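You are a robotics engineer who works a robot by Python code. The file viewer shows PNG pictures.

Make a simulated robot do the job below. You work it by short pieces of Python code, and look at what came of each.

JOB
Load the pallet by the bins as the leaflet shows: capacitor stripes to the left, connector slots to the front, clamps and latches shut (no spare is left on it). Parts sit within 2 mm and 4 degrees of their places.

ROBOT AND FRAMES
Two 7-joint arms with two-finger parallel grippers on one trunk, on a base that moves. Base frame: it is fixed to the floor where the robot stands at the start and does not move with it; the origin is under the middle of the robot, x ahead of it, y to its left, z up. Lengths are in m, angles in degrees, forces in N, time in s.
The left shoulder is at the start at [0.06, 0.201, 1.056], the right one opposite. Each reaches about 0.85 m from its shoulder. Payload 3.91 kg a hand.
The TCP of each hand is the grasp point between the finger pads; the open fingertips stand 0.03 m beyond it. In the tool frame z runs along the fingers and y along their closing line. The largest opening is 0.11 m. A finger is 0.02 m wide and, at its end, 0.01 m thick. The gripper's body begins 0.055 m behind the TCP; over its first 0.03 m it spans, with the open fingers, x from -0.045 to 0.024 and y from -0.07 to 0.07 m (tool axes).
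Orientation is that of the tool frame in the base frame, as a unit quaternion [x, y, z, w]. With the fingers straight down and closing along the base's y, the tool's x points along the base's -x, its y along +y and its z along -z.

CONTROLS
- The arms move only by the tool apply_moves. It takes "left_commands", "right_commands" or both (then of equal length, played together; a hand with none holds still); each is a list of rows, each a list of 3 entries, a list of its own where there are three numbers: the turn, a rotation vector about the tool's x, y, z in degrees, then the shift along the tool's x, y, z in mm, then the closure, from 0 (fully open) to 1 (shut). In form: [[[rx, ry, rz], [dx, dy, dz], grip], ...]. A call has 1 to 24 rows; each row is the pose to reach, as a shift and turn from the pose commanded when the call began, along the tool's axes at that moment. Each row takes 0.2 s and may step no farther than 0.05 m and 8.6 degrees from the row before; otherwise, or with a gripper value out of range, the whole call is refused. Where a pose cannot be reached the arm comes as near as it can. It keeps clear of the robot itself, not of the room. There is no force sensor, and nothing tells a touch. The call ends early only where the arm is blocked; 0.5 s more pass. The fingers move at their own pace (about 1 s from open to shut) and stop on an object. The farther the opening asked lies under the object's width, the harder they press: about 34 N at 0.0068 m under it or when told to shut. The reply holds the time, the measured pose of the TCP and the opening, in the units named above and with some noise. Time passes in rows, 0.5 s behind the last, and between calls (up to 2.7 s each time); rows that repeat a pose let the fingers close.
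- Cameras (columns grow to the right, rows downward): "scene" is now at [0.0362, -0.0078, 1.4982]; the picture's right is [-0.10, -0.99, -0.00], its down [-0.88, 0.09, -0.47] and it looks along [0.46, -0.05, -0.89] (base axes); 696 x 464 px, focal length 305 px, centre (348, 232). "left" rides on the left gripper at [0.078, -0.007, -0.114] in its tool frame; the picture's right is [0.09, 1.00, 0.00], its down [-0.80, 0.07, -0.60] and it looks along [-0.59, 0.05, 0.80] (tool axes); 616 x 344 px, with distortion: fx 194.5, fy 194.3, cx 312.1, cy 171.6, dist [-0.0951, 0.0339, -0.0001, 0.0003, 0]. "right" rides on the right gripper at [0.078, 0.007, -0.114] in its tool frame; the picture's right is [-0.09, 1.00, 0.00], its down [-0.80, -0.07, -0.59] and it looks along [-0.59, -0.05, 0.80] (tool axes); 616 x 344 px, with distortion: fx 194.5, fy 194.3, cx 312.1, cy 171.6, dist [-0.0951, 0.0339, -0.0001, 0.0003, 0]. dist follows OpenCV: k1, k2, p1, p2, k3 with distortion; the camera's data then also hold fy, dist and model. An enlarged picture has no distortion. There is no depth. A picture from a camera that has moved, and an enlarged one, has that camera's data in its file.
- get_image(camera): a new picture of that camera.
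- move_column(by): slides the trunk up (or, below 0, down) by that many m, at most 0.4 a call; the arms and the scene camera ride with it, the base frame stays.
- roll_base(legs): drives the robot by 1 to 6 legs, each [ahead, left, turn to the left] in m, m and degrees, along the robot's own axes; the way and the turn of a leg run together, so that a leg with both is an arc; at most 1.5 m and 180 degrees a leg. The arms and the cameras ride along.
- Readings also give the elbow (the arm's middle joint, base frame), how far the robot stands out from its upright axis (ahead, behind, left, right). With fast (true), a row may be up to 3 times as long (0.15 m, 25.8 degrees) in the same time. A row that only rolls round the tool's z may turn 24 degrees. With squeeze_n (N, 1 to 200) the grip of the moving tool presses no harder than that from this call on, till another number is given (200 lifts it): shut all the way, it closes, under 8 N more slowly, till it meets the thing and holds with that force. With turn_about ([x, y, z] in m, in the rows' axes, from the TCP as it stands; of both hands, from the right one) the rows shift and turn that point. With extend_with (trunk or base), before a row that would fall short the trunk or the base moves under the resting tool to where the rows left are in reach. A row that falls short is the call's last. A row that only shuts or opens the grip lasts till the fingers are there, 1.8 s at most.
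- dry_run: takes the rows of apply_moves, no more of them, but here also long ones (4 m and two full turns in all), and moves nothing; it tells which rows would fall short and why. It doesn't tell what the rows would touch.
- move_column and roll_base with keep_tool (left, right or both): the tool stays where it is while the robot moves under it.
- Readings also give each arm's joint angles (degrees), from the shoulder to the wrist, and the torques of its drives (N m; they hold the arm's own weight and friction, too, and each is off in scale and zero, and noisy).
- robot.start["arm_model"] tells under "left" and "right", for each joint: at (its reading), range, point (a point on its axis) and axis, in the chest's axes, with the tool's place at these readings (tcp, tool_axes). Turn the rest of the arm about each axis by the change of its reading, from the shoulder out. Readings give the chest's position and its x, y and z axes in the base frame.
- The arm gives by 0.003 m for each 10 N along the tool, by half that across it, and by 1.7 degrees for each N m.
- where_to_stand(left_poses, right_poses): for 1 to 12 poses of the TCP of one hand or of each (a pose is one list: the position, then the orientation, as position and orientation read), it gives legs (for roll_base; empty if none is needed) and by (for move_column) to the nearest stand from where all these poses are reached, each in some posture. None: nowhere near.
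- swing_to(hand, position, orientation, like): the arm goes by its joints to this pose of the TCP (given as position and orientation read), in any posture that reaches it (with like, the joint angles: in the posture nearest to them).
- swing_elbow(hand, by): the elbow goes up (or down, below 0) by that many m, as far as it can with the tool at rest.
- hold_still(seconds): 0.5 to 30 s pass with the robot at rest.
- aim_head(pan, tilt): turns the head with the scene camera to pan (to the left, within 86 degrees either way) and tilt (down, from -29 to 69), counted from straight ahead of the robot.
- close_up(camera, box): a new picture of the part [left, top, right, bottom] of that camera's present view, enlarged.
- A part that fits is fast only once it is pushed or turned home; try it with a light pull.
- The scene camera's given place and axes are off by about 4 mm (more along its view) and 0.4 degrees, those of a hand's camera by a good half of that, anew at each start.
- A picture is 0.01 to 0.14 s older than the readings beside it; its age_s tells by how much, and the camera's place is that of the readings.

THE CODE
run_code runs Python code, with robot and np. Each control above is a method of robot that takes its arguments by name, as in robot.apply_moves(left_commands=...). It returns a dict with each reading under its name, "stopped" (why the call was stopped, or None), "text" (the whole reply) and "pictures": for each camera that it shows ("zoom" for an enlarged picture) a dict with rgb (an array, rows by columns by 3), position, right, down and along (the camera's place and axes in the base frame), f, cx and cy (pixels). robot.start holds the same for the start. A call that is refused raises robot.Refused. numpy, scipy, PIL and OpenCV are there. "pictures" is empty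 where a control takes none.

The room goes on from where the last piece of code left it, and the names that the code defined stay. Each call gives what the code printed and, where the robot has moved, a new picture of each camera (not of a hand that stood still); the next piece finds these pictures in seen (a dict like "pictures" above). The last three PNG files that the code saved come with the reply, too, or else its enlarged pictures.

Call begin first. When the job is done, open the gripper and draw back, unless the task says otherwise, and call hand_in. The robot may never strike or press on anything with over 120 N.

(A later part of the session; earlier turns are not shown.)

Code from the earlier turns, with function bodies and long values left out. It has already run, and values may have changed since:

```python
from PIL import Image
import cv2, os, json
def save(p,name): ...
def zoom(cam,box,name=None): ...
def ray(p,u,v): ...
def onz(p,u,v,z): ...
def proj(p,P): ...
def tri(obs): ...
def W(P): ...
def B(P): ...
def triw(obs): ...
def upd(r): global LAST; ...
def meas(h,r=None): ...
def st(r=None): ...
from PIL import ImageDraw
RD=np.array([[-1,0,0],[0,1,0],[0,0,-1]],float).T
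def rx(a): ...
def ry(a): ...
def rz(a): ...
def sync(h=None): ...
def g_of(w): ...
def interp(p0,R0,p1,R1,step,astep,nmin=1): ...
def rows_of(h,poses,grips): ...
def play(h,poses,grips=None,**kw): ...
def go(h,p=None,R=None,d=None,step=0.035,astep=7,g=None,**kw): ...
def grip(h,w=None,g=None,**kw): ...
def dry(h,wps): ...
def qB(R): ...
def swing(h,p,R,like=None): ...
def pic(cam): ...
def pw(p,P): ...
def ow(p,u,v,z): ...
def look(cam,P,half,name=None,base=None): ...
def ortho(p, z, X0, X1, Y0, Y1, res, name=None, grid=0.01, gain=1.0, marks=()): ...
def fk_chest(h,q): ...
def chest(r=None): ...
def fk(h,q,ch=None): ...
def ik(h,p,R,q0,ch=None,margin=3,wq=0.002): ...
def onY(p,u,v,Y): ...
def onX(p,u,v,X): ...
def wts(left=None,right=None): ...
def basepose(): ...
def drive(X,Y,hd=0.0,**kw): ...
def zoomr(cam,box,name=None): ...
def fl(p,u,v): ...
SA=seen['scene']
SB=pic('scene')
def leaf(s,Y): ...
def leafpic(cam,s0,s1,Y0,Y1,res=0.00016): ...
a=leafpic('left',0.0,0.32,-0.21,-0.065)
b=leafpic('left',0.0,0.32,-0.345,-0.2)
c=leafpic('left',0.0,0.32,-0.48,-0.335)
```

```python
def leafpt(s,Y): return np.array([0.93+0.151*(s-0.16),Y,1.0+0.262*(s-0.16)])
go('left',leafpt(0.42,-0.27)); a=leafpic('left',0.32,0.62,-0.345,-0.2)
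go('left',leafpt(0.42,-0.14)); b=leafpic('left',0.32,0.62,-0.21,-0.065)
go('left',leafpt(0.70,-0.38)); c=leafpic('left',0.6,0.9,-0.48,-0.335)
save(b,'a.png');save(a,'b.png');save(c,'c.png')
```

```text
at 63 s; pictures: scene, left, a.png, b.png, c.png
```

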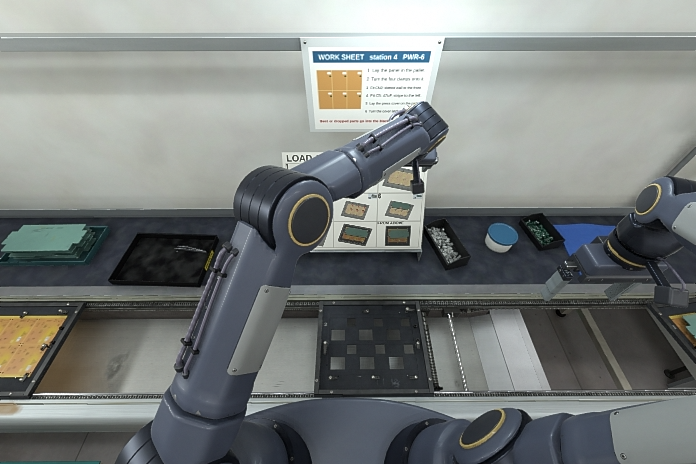

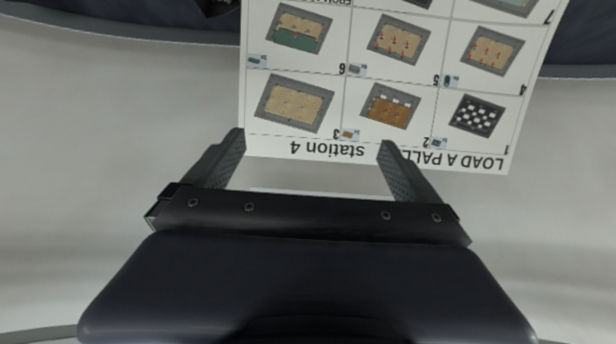

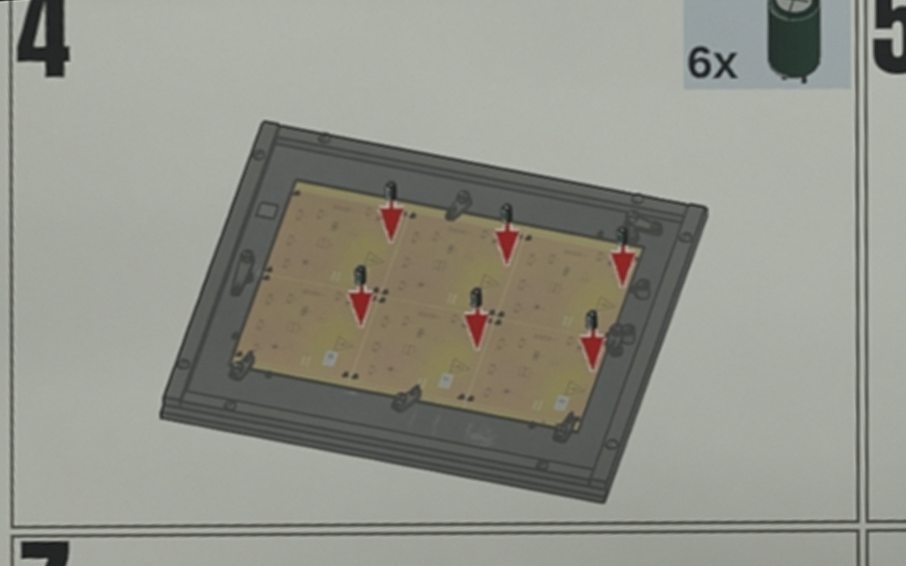

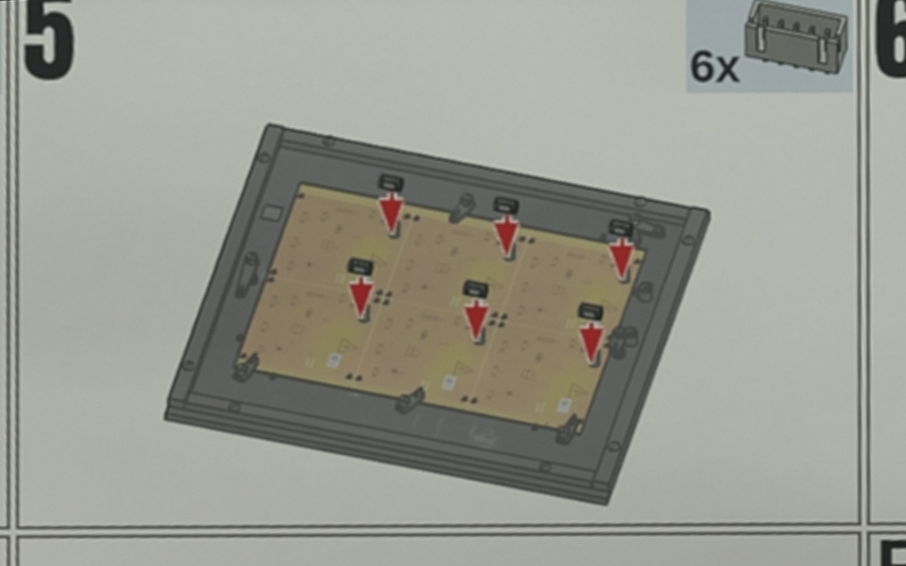

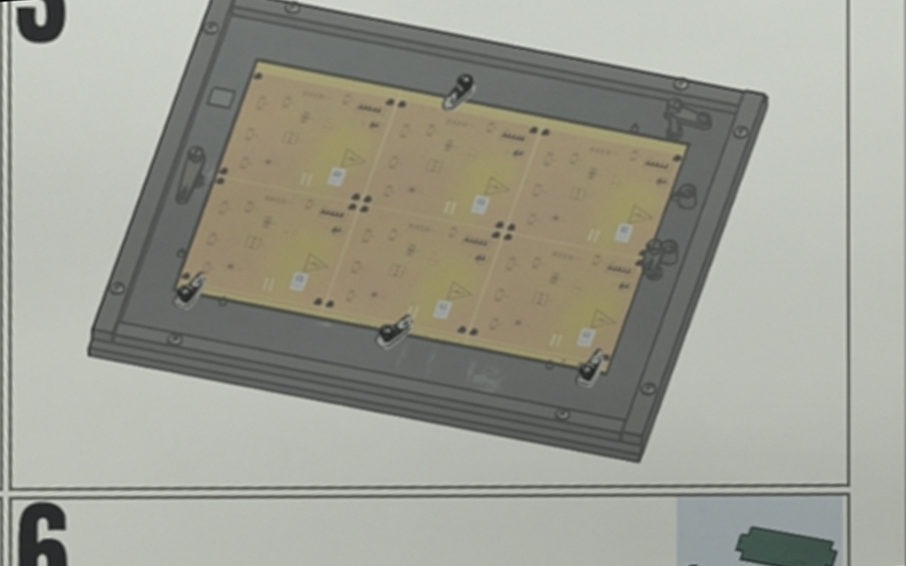

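```python
go('left',[0.80,-0.31,1.08],ry(-20)@RD)
go('left',[0.73,-0.31,0.97],RD); st()
T1=look('left',[0.71,-0.31,0.76],0.15)
ortho(T1,0.7585,0.57,0.85,-0.48,-0.14,0.0004,'a.png',grid=0.02,gain=1.5)
```

```text
left p [ 0.7328 -0.3093  0.9705] x [-1.     0.001 -0.003] y [0.    1.    0.005] z [ 0.003  0.005 -1.   ] w 0.1098 q [-34.5, 49.9, 6.8, 102.2, -30.0, 45.4, 64.0] elb [ 0.63 -0.11  1.4 ]
right p [ 0.6842 -0.6779  1.1192] x [-1.    -0.001  0.   ] y [-0.001  1.     0.   ] z [ 0.  0. -1.] w 0.1101 q [52.0, 0.8, 22.7, 105.4, -19.7, 65.0, -22.6] elb [ 0.42 -0.57  1.46]
base [ 0.3574 -0.2459] 0.1 chest z 1.1408 out [0.426, 0.287, 0.296, 0.5] stopped None t 66.5
at 67 s; pictures: scene, left, a.png
```

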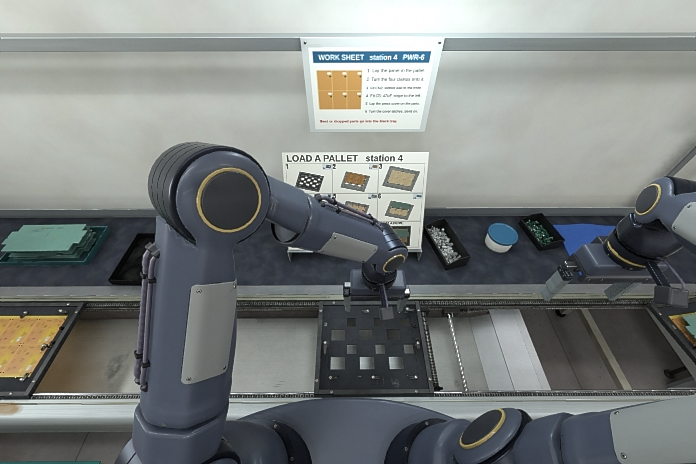

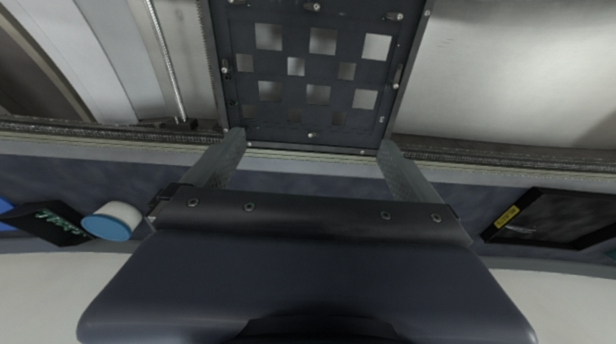

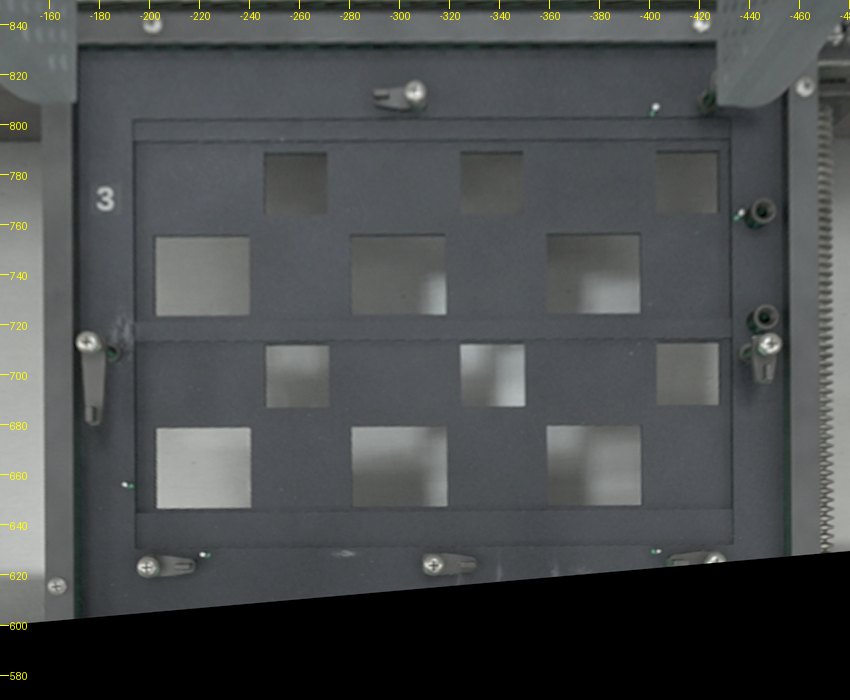

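```python
go('left',[0.68,0.12,1.10],RD)
go('right',[0.70,-0.65,1.10],RD)
drive(0.50,-0.37); st()
upd(robot.aim_head(pan=-25,tilt=55))
print(dry('right',[([1.0,-0.62,0.98],RD)]),dry('right',[([1.06,-0.90,0.98],ry(-15)@RD)]))
```

```text
base [ 0.4974 -0.3736 -0.2   ] None
left p [ 0.8246 -0.0044  1.1016] x [-1.     0.002 -0.002] y [ 0.002  1.    -0.002] z [ 0.002 -0.002 -1.   ] w 0.1098 q [11.5, -1.3, -9.7, 114.6, -21.6, 60.7, -11.5] elb [ 0.55 -0.06  1.46]
right p [ 0.8408 -0.7734  1.0996] x [-1.    -0.001  0.002] y [-0.001  1.    -0.002] z [-0.002 -0.002 -1.   ] w 0.1101 q [48.4, 3.5, 25.1, 108.5, -22.7, 61.9, -14.1] elb [ 0.57 -0.7   1.45]
base [ 0.4974 -0.3736] -0.2 chest z 1.1404 out [0.39, 0.287, 0.44, 0.468] stopped None t 72.4
every row is in reach every row is in reach
at 74 s; pictures: scene, right, left
```

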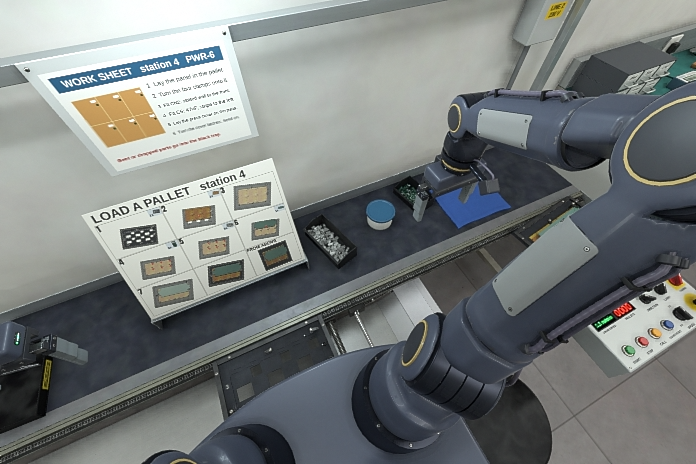

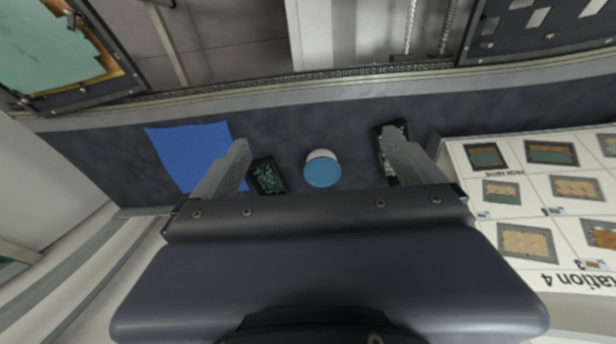

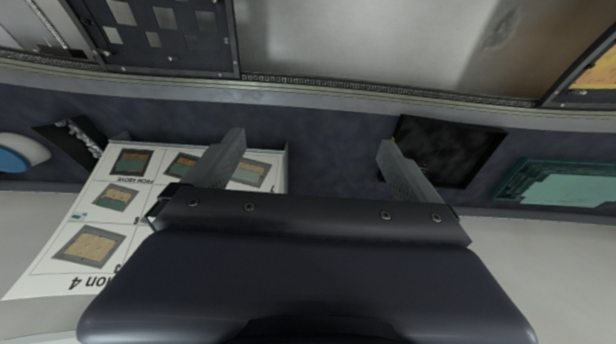

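```python
go('right',[1.04,-0.90,0.92],ry(-10)@RD); st()
K1=look('right',[1.07,-0.91,0.78],0.07)
ortho(K1,0.775,0.99,1.16,-0.99,-0.84,0.0002,'a.png',grid=0.02,gain=1.4)
go('right',[1.0,-0.62,0.96],RD)
go('right',[1.02,-0.61,0.92],RD); st()
K2=look('right',[1.03,-0.59,0.78],0.09)
ortho(K2,0.775,0.92,1.14,-0.68,-0.50,0.00025,'b.png',grid=0.02,gain=1.4)
```

```text
left p [ 0.8229 -0.0043  1.103 ] x [-1.     0.002 -0.002] y [ 0.002  1.    -0.002] z [ 0.002 -0.002 -1.   ] w 0.1098 q [11.5, -1.4, -9.7, 114.8, -21.7, 60.6, -11.6] elb [ 0.55 -0.05  1.46]
right p [ 1.0385 -0.8981  0.9184] x [-0.985  0.004 -0.17 ] y [0.004 1.    0.005] z [ 0.17   0.004 -0.985] w 0.1101 q [45.6, 51.1, 20.9, 64.3, -34.6, 51.0, -18.0] elb [ 0.75 -0.83  1.28]
base [ 0.4973 -0.3735] -0.2 chest z 1.1413 out [0.576, 0.287, 0.44, 0.595] stopped None t 76.1
left p [ 0.8233 -0.0038  1.1029] x [-1.     0.002 -0.002] y [ 0.002  1.    -0.002] z [ 0.002 -0.002 -1.   ] w 0.1098 q [11.5, -1.5, -9.7, 114.7, -21.6, 60.8, -11.6] elb [ 0.55 -0.06  1.46]
right p [ 1.0199 -0.6086  0.921 ] x [-1.     0.002 -0.002] y [ 0.002  1.    -0.002] z [ 0.002 -0.002 -1.   ] w 0.1101 q [13.9, 48.1, 13.9, 90.3, -42.1, 48.8, 25.3] elb [ 0.8  -0.71  1.33]
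base [ 0.4973 -0.3735] -0.2 chest z 1.1398 out [0.574, 0.287, 0.44, 0.409] stopped None t 79.4
at 79 s; pictures: scene, right, a.png, b.png
```

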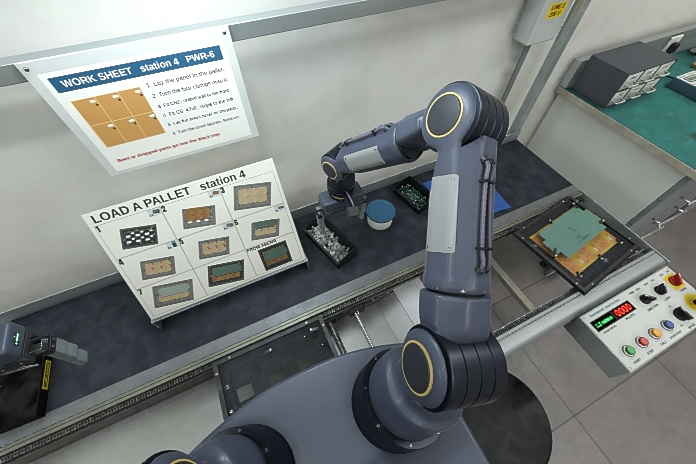

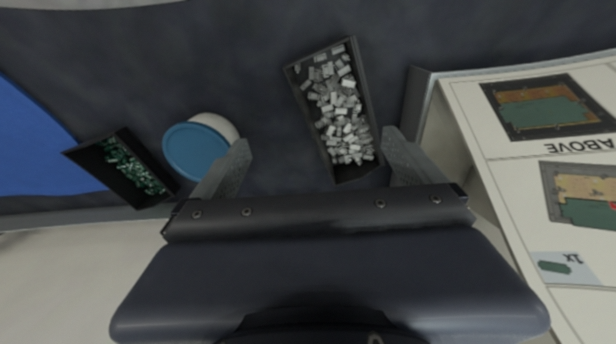

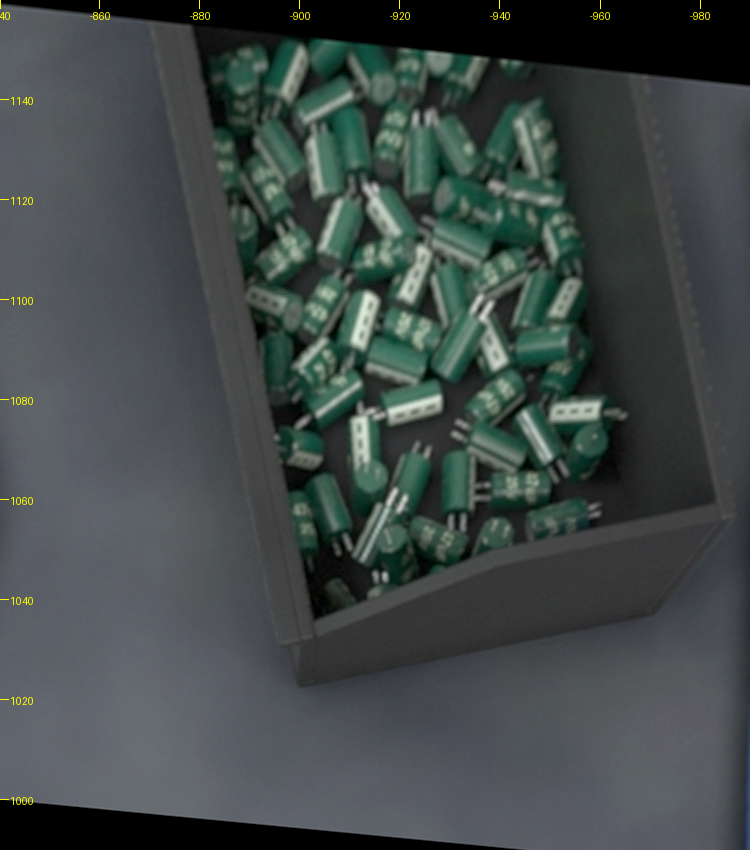

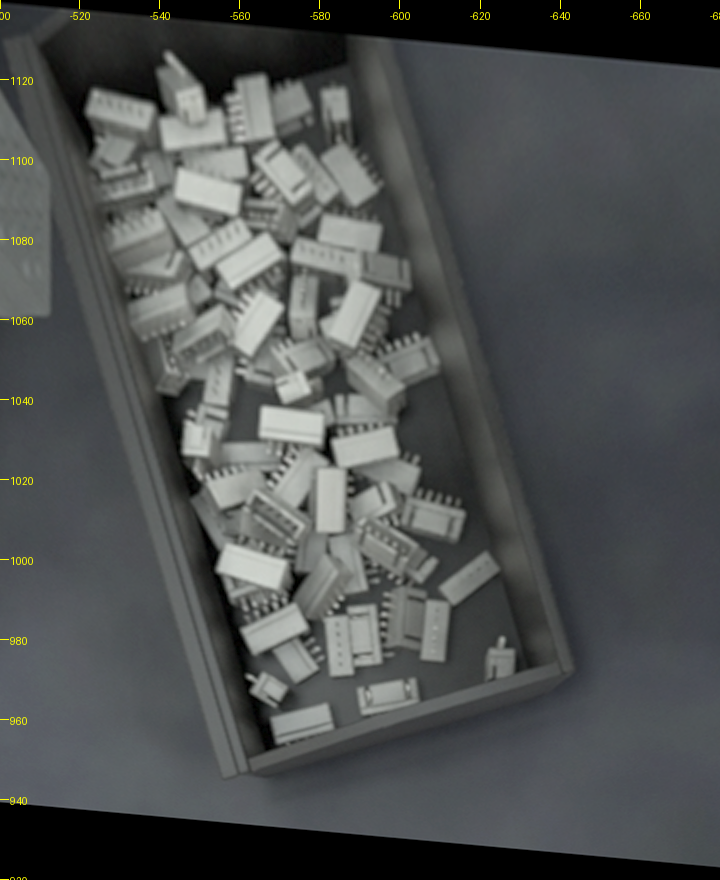

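```python
F1=zoom('scene',[520,195,660,300])
print(ow(F1,348,232,0.775))
c=ow(F1,348,232,0.775)
ortho(F1,0.775,0.56,0.86,c[1]-0.19,c[1]+0.19,0.0004,'a.png',grid=0.02,gain=1.3)
go('right',[0.95,-0.65,1.0],RD)
go('right',[0.80,-0.72,1.10],RD)
drive(0.0,0.0); st()
upd(robot.aim_head(pan=86,tilt=35)); save(pic('scene'),'b.png')
upd(robot.aim_head(pan=-86,tilt=35)); save(pic('scene'),'c.png')
upd(robot.aim_head(pan=45,tilt=60))
```

```text
[ 0.6732 -1.3127  0.775 ]
base [ 0.0063 -0.0017 -0.1   ] None
left p [0.3306 0.3681 1.1013] x [-1.     0.001 -0.004] y [0.001 1.    0.001] z [ 0.004  0.001 -1.   ] w 0.1098 q [11.5, -1.4, -9.7, 114.6, -21.6, 60.8, -11.5] elb [0.06 0.31 1.46]
right p [ 0.3089 -0.3447  1.1004] x [-1.     0.001  0.001] y [0.001 1.    0.004] z [-0.001  0.004 -1.   ] w 0.1101 q [32.4, -5.1, 13.9, 120.1, -20.4, 60.0, -9.1] elb [ 0.04 -0.3   1.46]
base [ 0.0063 -0.0017] -0.1 chest z 1.1398 out [0.368, 0.287, 0.44, 0.413] stopped None t 85.9
at 94 s; pictures: scene, right, left, a.png, b.png, c.png
```

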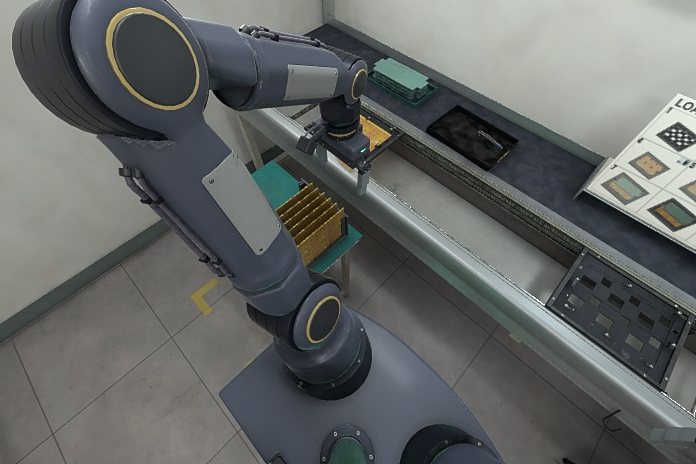

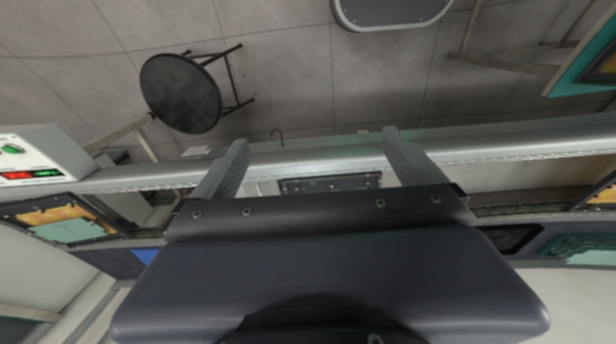

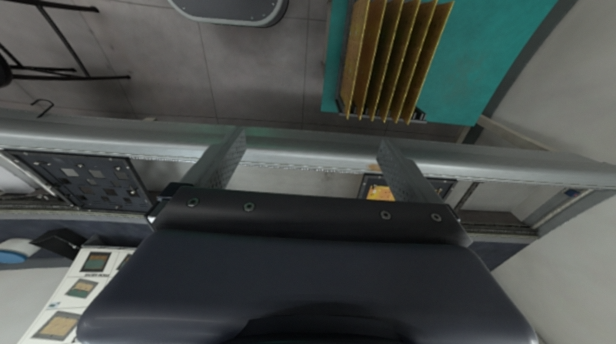

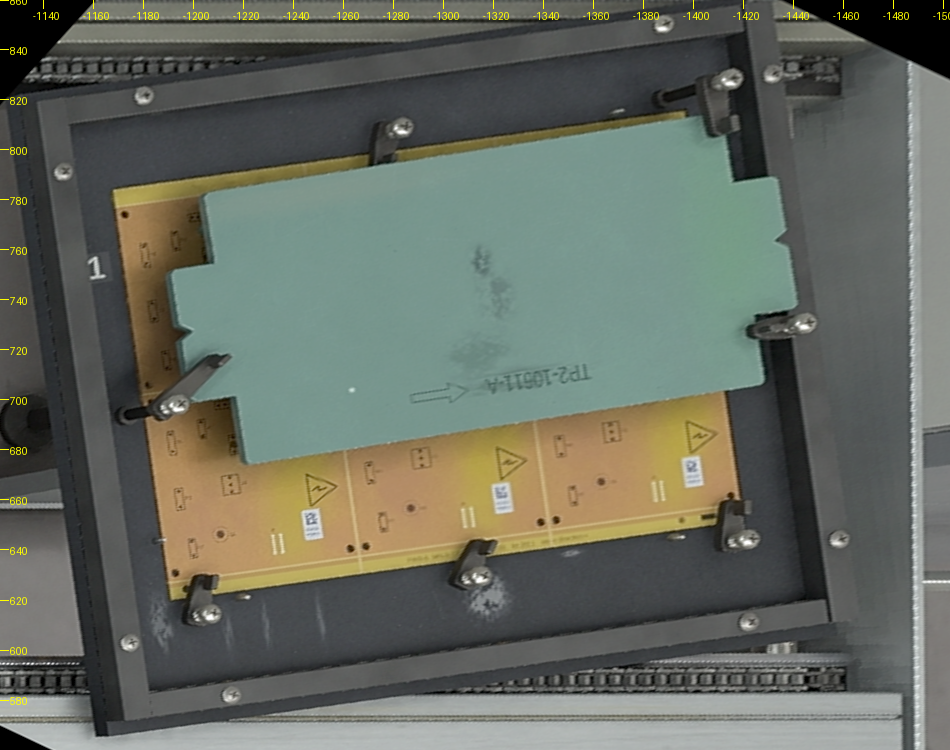

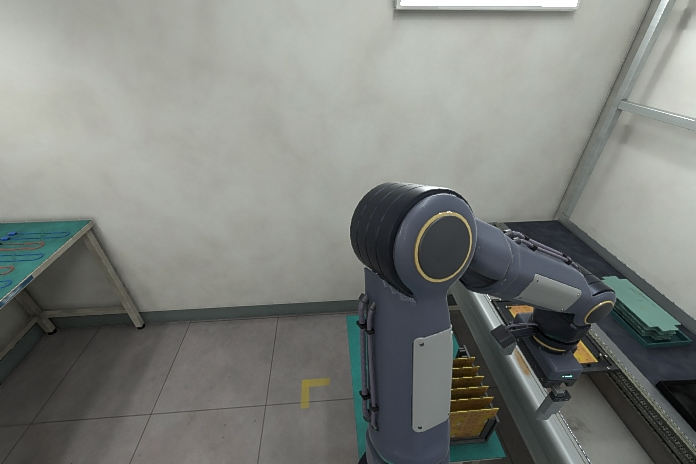

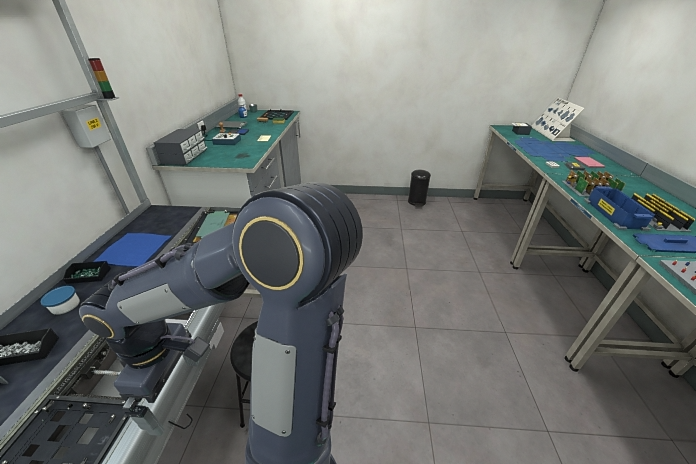

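```python
go('left',[0.30,0.40,1.0],rz(90)@RD)
go('left',[0.30,0.40,0.84],rx(15)@rz(90)@RD); st()
RK1=pic('left')
def orthoP(p,O,e1,e2,a0,a1,b0,b1,res,name=None,gain=1.0,grid=0.01):
    # plane O + a*e1 + b*e2 ; picture right = e1, up = e2
    nw=int(round((a1-a0)/res)); nh=int(round((b1-b0)/res))
    A=a0+np.arange(nw)*res; Bb=b1-np.arange(nh)*res
    G=np.array(O,float)+A[None,:,None]*np.array(e1,float)+Bb[:,None,None]*np.array(e2,float)
    uv=pw(p,G.reshape(-1,3)).reshape(nh,nw,2).astype(np.float32)
    im=cv2.remap(p['rgb'],uv[...,0],uv[...,1],cv2.INTER_CUBIC)
    if gain!=1: im=(255*(im/255.)**(1/gain)).astype(np.uint8)
    if name:
        I=Image.fromarray(im); D=ImageDraw.Draw(I)
        if grid:
            for x in np.arange(np.ceil(b0/grid)*grid,b1,grid):
                v=(b1-x)/res; D.line([(0,v),(8,v)],fill=(255,255,0)); D.text((10,v-5),'%.0f'%(x*1000),fill=(255,255,0))
            for y in np.arange(np.ceil(a0/grid)*grid,a1,grid):
                u=(y-a0)/res; D.line([(u,0),(u,8)],fill=(255,255,0)); D.text((u-10,10),'%.0f'%(y*1000),fill=(255,255,0))
        I.save(name)
    return im
def zoompts(cam,pts,base=None,name=None):
    p=base or pic(cam); uv=pw(p,pts); H,Wd=p['rgb'].shape[:2]
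    return zoom(cam,[*np.maximum(uv.min(0),0),*np.minimum(uv.max(0),[Wd,H])],name)
RK1z=zoompts('left',[[x,0.457,z] for x in (0.15,0.45) for z in (0.58,0.79)],RK1)
orthoP(RK1z,[0,0.457,0],[1,0,0],[0,0,1],0.14,0.46,0.57,0.8,0.0004,'a.png',grid=0.02,gain=1.3)
```

```text
left p [0.3013 0.3975 0.8395] x [-0.001 -0.967 -0.256] y [-1.     0.001  0.   ] z [ 0.     0.256 -0.967] w 0.1098 q [-2.5, 53.3, -46.9, 126.9, -35.8, -7.6, 101.6] elb [0.34 0.26 1.33]
right p [ 0.3086 -0.3448  1.1004] x [-1.     0.001  0.001] y [0.001 1.    0.004] z [-0.001  0.004 -1.   ] w 0.1101 q [32.4, -5.2, 13.8, 120.1, -20.4, 60.0, -9.2] elb [ 0.04 -0.3   1.46]
base [ 0.0065 -0.0019] -0.2 chest z 1.1398 out [0.407, 0.287, 0.428, 0.413] stopped None t 99.0
at 99 s; pictures: scene, left, a.png
```

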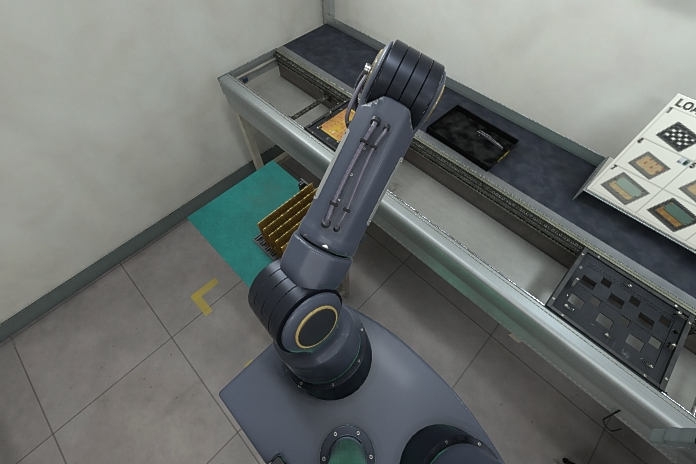

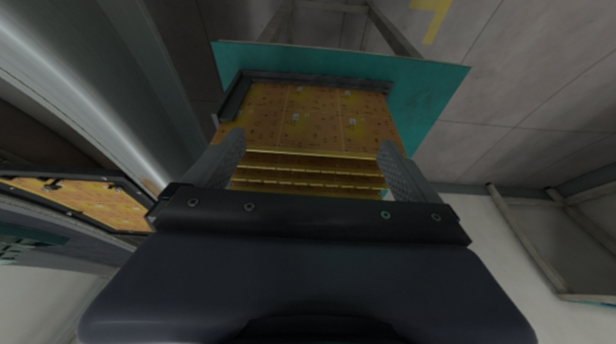

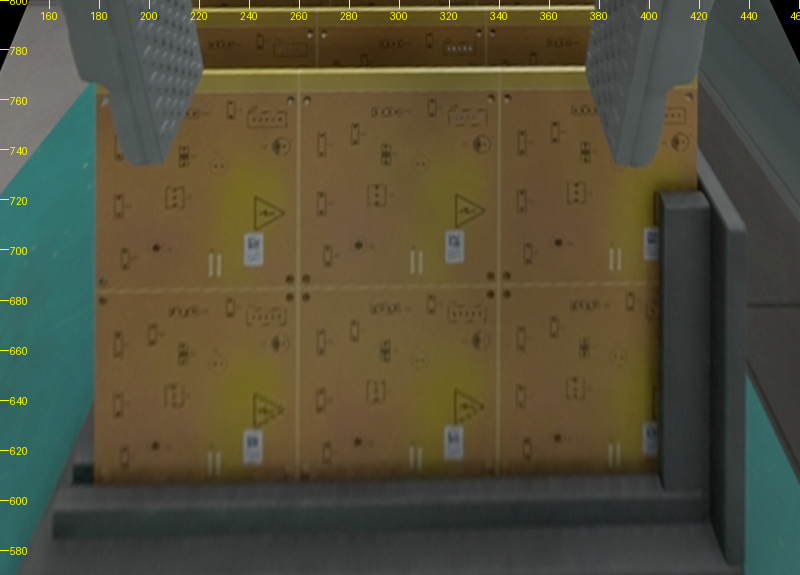

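```python
go('left',[0.30,0.38,1.0],rz(90)@RD)
go('left',[0.33,0.33,1.05],RD)
drive(-0.45,0.14)
upd(robot.move_column(by=-0.12)); sync(); st()
RP=ry(-85)@RD
print(dry('left',[([0.0,0.453,0.90],ry(-40)@RD),([0.08,0.453,0.80],RP),([0.10,0.453,0.72],RP),([0.18,0.453,0.715],RP),([0.16,0.453,0.9],RP)]))
upd(robot.aim_head(pan=25,tilt=50))
```

```text
base [-0.454   0.1422 -0.5   ] None
left p [-0.1336  0.4712  0.93  ] x [-1.     0.006 -0.001] y [ 0.006  1.    -0.004] z [ 0.001 -0.004 -1.   ] w 0.1098 q [11.9, 3.5, -6.2, 122.9, -24.3, 49.9, -2.7] elb [-0.37  0.46  1.34]
right p [-0.1578 -0.2017  0.9815] x [-1.     0.004 -0.002] y [0.004 1.    0.002] z [ 0.002  0.002 -1.   ] w 0.1101 q [31.9, -5.2, 13.4, 120.2, -20.5, 59.9, -9.1] elb [-0.43 -0.16  1.34]
base [-0.4539  0.1421] -0.5 chest z 1.0202 out [0.365, 0.287, 0.401, 0.413] stopped None t 109.3
every row is in reach
at 110 s; pictures: scene, right, left
```

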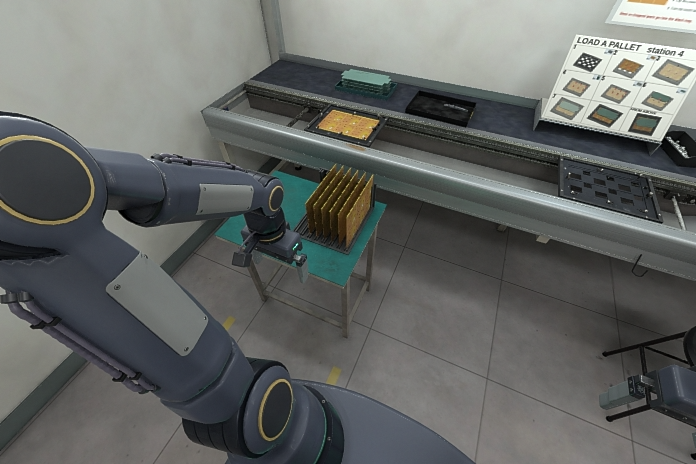

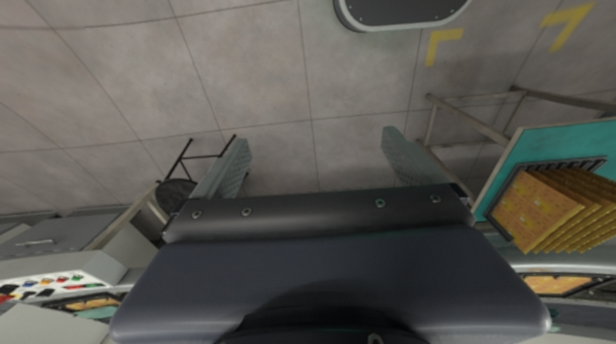

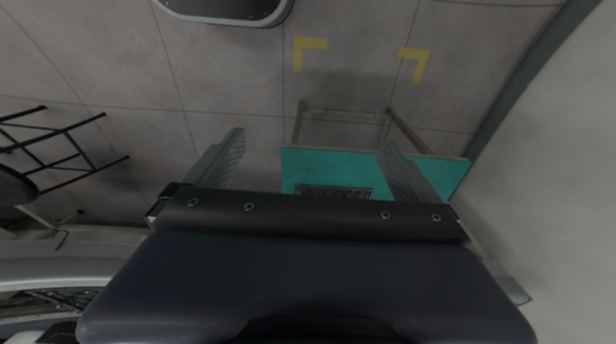

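```python
go('left',[0.0,0.453,0.88],ry(-40)@RD)
go('left',[0.07,0.42,0.78],RP); st()
RA=pic('left'); RAz=zoompts('left',[[0.18,y,z] for y in (0.42,0.52) for z in (0.58,0.79)],RA); Image.fromarray(RAz['rgb'][::-1,::-1]).save('a.png')
go('left',[0.08,0.475,0.74],RP); st()
RB=pic('left'); RBz=zoompts('left',[[0.18,y,z] for y in (0.42,0.52) for z in (0.58,0.79)],RB); Image.fromarray(RBz['rgb'][::-1,::-1]).save('b.png')
```

```text
left p [0.0721 0.419  0.7815] x [-0.086 -0.001 -0.996] y [-0.001  1.    -0.001] z [ 0.996  0.001 -0.086] w 0.1098 q [7.9, 71.3, -23.4, 115.1, -14.2, -95.7, 0.1] elb [-0.07  0.42  1.1 ]
right p [-0.1574 -0.2027  0.9811] x [-1.     0.004 -0.002] y [0.004 1.    0.002] z [ 0.002  0.002 -1.   ] w 0.1101 q [31.9, -5.3, 13.4, 120.1, -20.4, 60.1, -9.1] elb [-0.43 -0.16  1.34]
base [-0.4539  0.1421] -0.5 chest z 1.0196 out [0.557, 0.287, 0.352, 0.413] stopped None t 114.9
left p [0.0816 0.4744 0.7418] x [-0.085 -0.    -0.996] y [ 0.002  1.    -0.   ] z [ 0.996 -0.002 -0.085] w 0.1098 q [15.1, 76.1, -26.9, 104.7, -19.8, -93.9, 4.7] elb [-0.08  0.45  1.06]
right p [-0.1573 -0.2024  0.9812] x [-1.     0.004 -0.002] y [0.004 1.    0.002] z [ 0.002  0.002 -1.   ] w 0.1101 q [31.9, -5.3, 13.4, 120.1, -20.4, 60.1, -9.2] elb [-0.42 -0.16  1.34]
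base [-0.4539  0.1421] -0.5 chest z 1.0196 out [0.566, 0.287, 0.406, 0.413] stopped None t 115.8
at 116 s; pictures: scene, left, a.png, b.png
```

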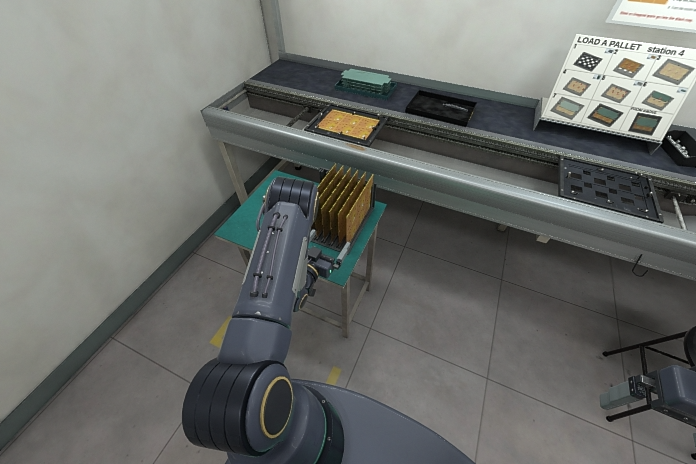

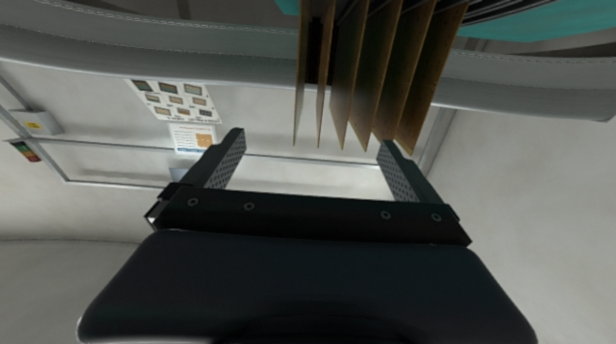

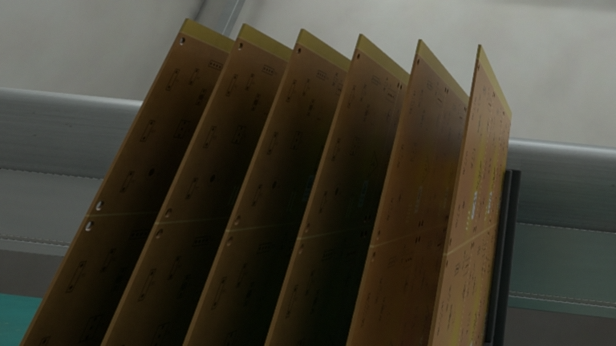

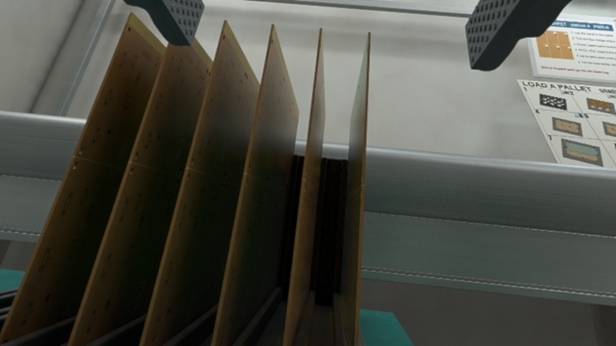

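```python
print(triw([fl(RAz,480,45),fl(RBz,369,32)]),triw([fl(RAz,420,40),fl(RBz,321,29)]),triw([fl(RAz,361,35),fl(RBz,273,25)]))
print(triw([fl(RAz,445,254),fl(RBz,365,174)]),triw([fl(RAz,370,246),fl(RBz,304,171)]))
print(onX(*fl(RBz,357,340),0.18), onX(*fl(RAz,511,113),0.417))
print('fingers shut?',grip('left',0.014))
go('left',[0.13,0.455,0.716],RP); st()
RC=pic('left'); RCz=zoomr('left',[255,100,360,200],'a.png')
zoom('scene',[290,190,390,320],'b.png')
```

```text
(array([0.177 , 0.4546, 0.7712]), [0.0003, 0.0003]) (array([0.1766, 0.4839, 0.7707]), [0.0006, 0.0006]) (array([0.1763, 0.5132, 0.7707]), [0.0005, 0.0005])
(array([0.1655, 0.4536, 0.6917]), [0.001, 0.001]) (array([0.1685, 0.483 , 0.691 ]), [0.0007, 0.0007])
[0.18   0.454  0.6307] [0.417  0.4594 0.7728]
fingers shut? 0.0135
left p [0.1322 0.455  0.7173] x [-0.091 -0.    -0.996] y [ 0.001  1.    -0.   ] z [ 0.996 -0.001 -0.091] w 0.0135 q [12.9, 80.6, -24.2, 94.1, -15.4, -85.8, 4.5] elb [-0.07  0.43  1.05]
right p [-0.1573 -0.2025  0.981 ] x [-1.     0.004 -0.002] y [0.004 1.    0.002] z [ 0.002  0.002 -1.   ] w 0.1101 q [31.9, -5.2, 13.4, 120.2, -20.5, 59.9, -9.1] elb [-0.43 -0.16  1.34]
base [-0.4539  0.1421] -0.5 chest z 1.0209 out [0.616, 0.287, 0.372, 0.413] stopped None t 118.2
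at 118 s; pictures: scene, left, a.png, b.png
```

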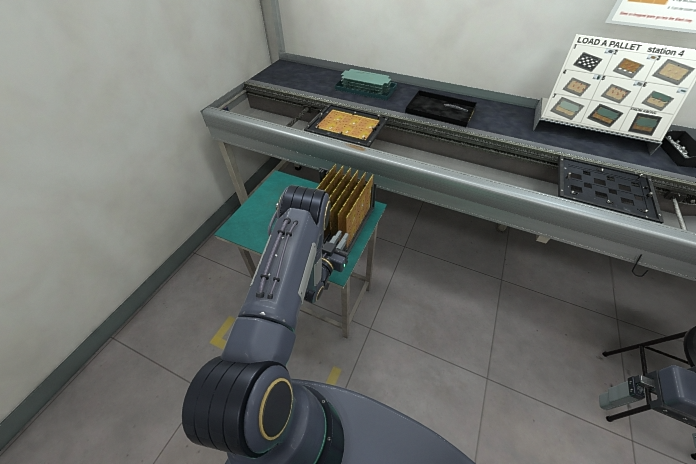

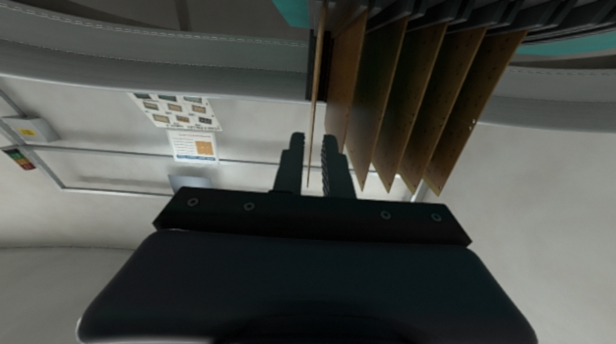

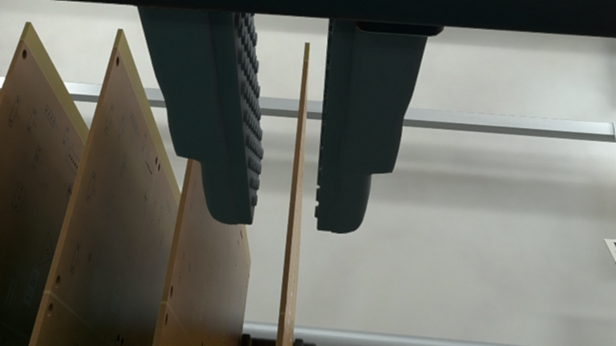

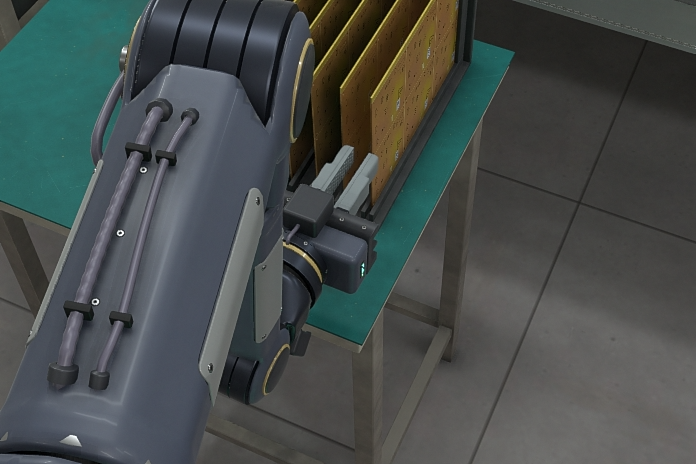

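```python
def toolpt(h,t,r=None):
    p,R=meas(h,r); return p+R@np.array(t,float)
for s in (1,-1):
    uv=pw(RCz,toolpt('left',[0.01,s*0.0135/2,0.03])); print(np.array([615,345])-uv)
print(triw([fl(RAz,480,45),fl(RBz,369,32),fl(RCz,307,43)]))
print(onX(*fl(RCz,296,190),0.177),onX(*fl(RCz,286,330),0.177))
```

```text
[257.3327 220.4264]
[314.0869 224.9531]
(array([0.1807, 0.4548, 0.7722]), [0.0007, 0.0007, 0.0006])
[0.177  0.4538 0.72  ] [0.177  0.4532 0.6836]
at 118 s; pictures: none, as the robot has not moved
```

```python
RP1=rz(1.0)@RP
go('left',[0.172,0.4541,0.714],RP1,step=0.01); st()
zoomr('left',[255,100,360,200],'a.png')
print(grip('left',g=1.0,squeeze_n=60)); st()
zoomr('left',[255,100,360,200],'b.png')
```

```text
left p [0.1725 0.453  0.7147] x [-0.092 -0.001 -0.996] y [-0.019  1.     0.001] z [ 0.996  0.019 -0.092] w 0.0135 q [12.1, 81.7, -22.7, 86.5, -13.3, -78.6, 4.6] elb [-0.07  0.42  1.04]
right p [-0.1573 -0.2025  0.981 ] x [-1.     0.004 -0.002] y [0.004 1.    0.002] z [ 0.002  0.002 -1.   ] w 0.1101 q [31.9, -5.2, 13.4, 120.2, -20.5, 59.9, -9.1] elb [-0.43 -0.16  1.34]
base [-0.4539  0.1421] -0.5 chest z 1.0209 out [0.658, 0.287, 0.37, 0.413] stopped None t 119.6
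0.0008
left p [0.1718 0.4532 0.715 ] x [-0.092 -0.003 -0.996] y [-0.018  1.    -0.001] z [ 0.996  0.018 -0.092] w 0.0008 q [12.1, 81.6, -22.7, 86.7, -13.4, -78.6, 4.6] elb [-0.07  0.42  1.04]
right p [-0.1573 -0.2026  0.9811] x [-1.     0.004 -0.002] y [0.004 1.    0.002] z [ 0.002  0.002 -1.   ] w 0.1101 q [31.9, -5.2, 13.4, 120.2, -20.5, 59.9, -9.1] elb [-0.43 -0.16  1.34]
base [-0.4539  0.1421] -0.5 chest z 1.0209 out [0.657, 0.287, 0.37, 0.413] stopped None t 120.4
at 120 s; pictures: scene, left, a.png, b.png
```

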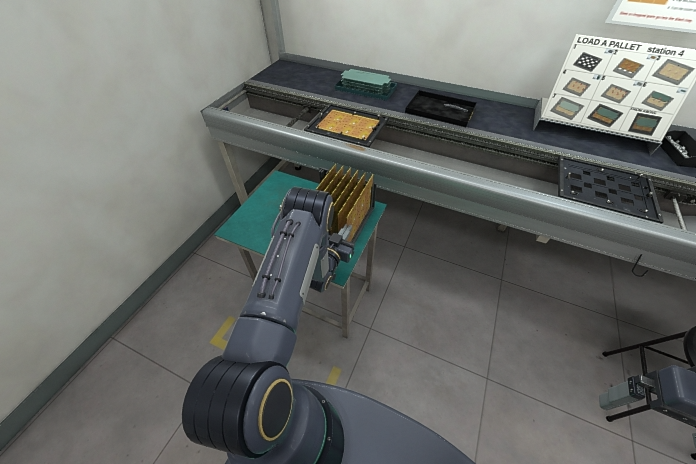

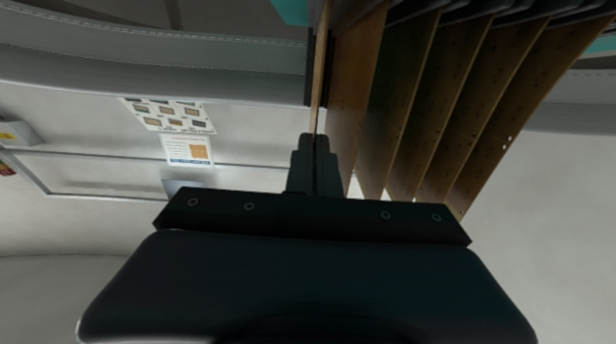

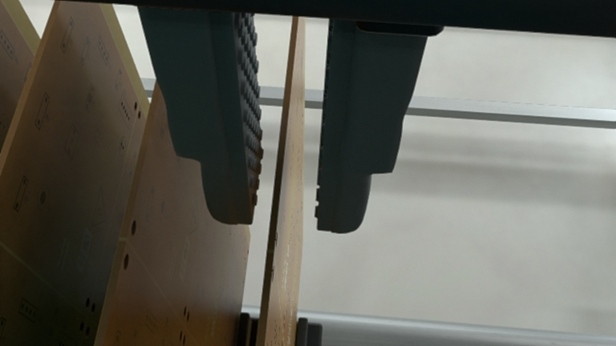

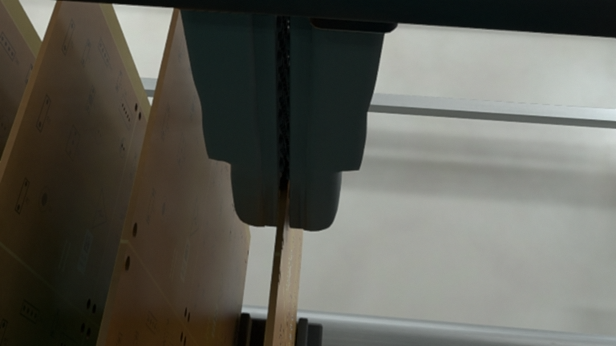

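```python
go('left',d=[-0.004,0,0.006],step=0.003)
go('left',d=[-0.022,-0.0004,0.02],step=0.006); st()
zoom('scene',[290,150,410,280],'a.png')
go('left',d=[0,0,0.08],step=0.015)
go('left',d=[0,-0.01,0.14],step=0.025); st()
```

```text
left p [0.1464 0.4548 0.7417] x [-0.088 -0.    -0.996] y [-0.02   1.     0.001] z [ 0.996  0.02  -0.088] w 0.0008 q [11.2, 76.9, -23.3, 95.4, -14.3, -82.8, 4.0] elb [-0.07  0.43  1.07]
right p [-0.1573 -0.2025  0.9811] x [-1.     0.004 -0.002] y [0.004 1.    0.002] z [ 0.002  0.002 -1.   ] w 0.1101 q [31.9, -5.2, 13.4, 120.2, -20.5, 59.9, -9.1] elb [-0.43 -0.16  1.34]
base [-0.4539  0.1421] -0.5 chest z 1.0209 out [0.631, 0.287, 0.37, 0.413] stopped None t 122.7
left p [0.1456 0.4441 0.9608] x [-0.088 -0.    -0.996] y [-0.02   1.     0.001] z [ 0.996  0.02  -0.088] w 0.0008 q [-4.6, 40.2, -28.0, 114.8, -16.8, -62.9, 4.9] elb [-0.17  0.41  1.27]
right p [-0.1577 -0.2027  0.9812] x [-1.     0.004 -0.002] y [0.004 1.    0.002] z [ 0.002  0.002 -1.   ] w 0.1101 q [31.8, -5.3, 13.4, 120.0, -20.4, 60.2, -9.1] elb [-0.43 -0.16  1.34]
base [-0.4539  0.1421] -0.5 chest z 1.0207 out [0.63, 0.287, 0.361, 0.413] stopped None t 126.0
at 126 s; pictures: scene, left, a.png
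```

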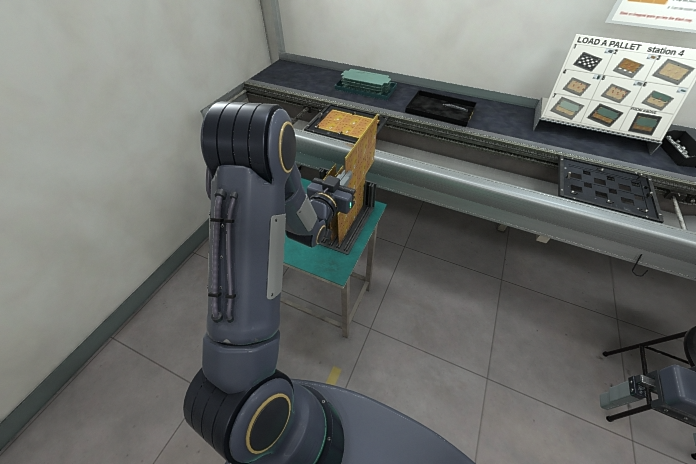

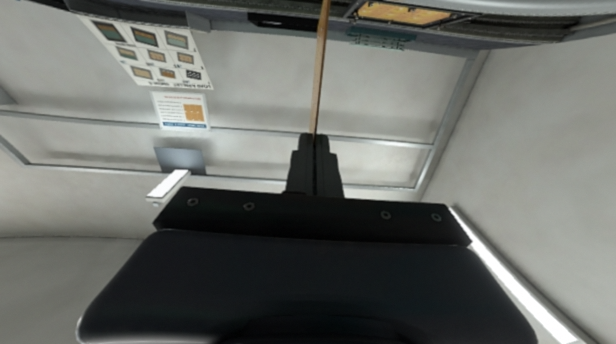

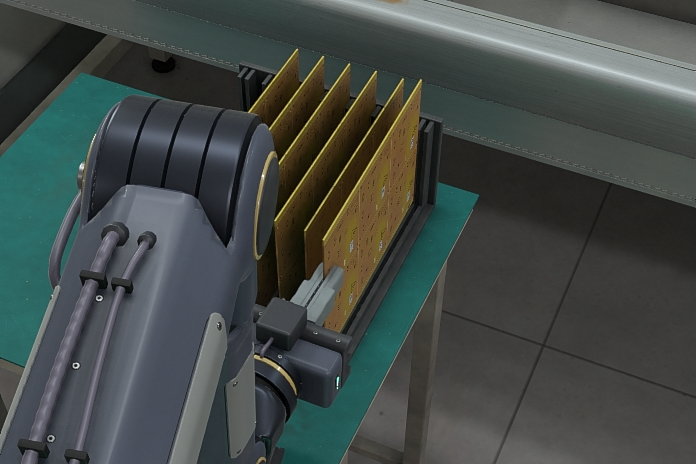

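```python
upd(robot.move_column(by=0.115)); sync()
RF=rz(-5.2)@rx(-90)@RD
print(dry('left',[([0.05,0.25,1.10],rx(40)@RF)]))
go('left',[0.05,0.25,1.10],rx(40)@RF,step=0.02,astep=4); st()
upd(robot.aim_head(pan=0,tilt=55))
```

```text
every row is in reach
left p [0.0498 0.2486 1.1004] x [-0.996  0.073  0.054] y [ 0.006  0.641 -0.767] z [-0.091 -0.764 -0.639] w 0.0008 q [-7.3, 35.9, -16.2, 86.1, -139.6, -73.7, 155.2] elb [-0.2   0.42  1.4 ]
right p [-0.1566 -0.2026  1.0954] x [-1.     0.004 -0.002] y [0.004 1.    0.002] z [ 0.002  0.002 -1.   ] w 0.1101 q [31.3, -5.3, 12.8, 120.1, -20.5, 60.1, -9.1] elb [-0.43 -0.16  1.45]
base [-0.4539  0.1421] -0.5 chest z 1.1341 out [0.575, 0.287, 0.327, 0.413] stopped None t 134.1
at 135 s; pictures: scene, right, left
```

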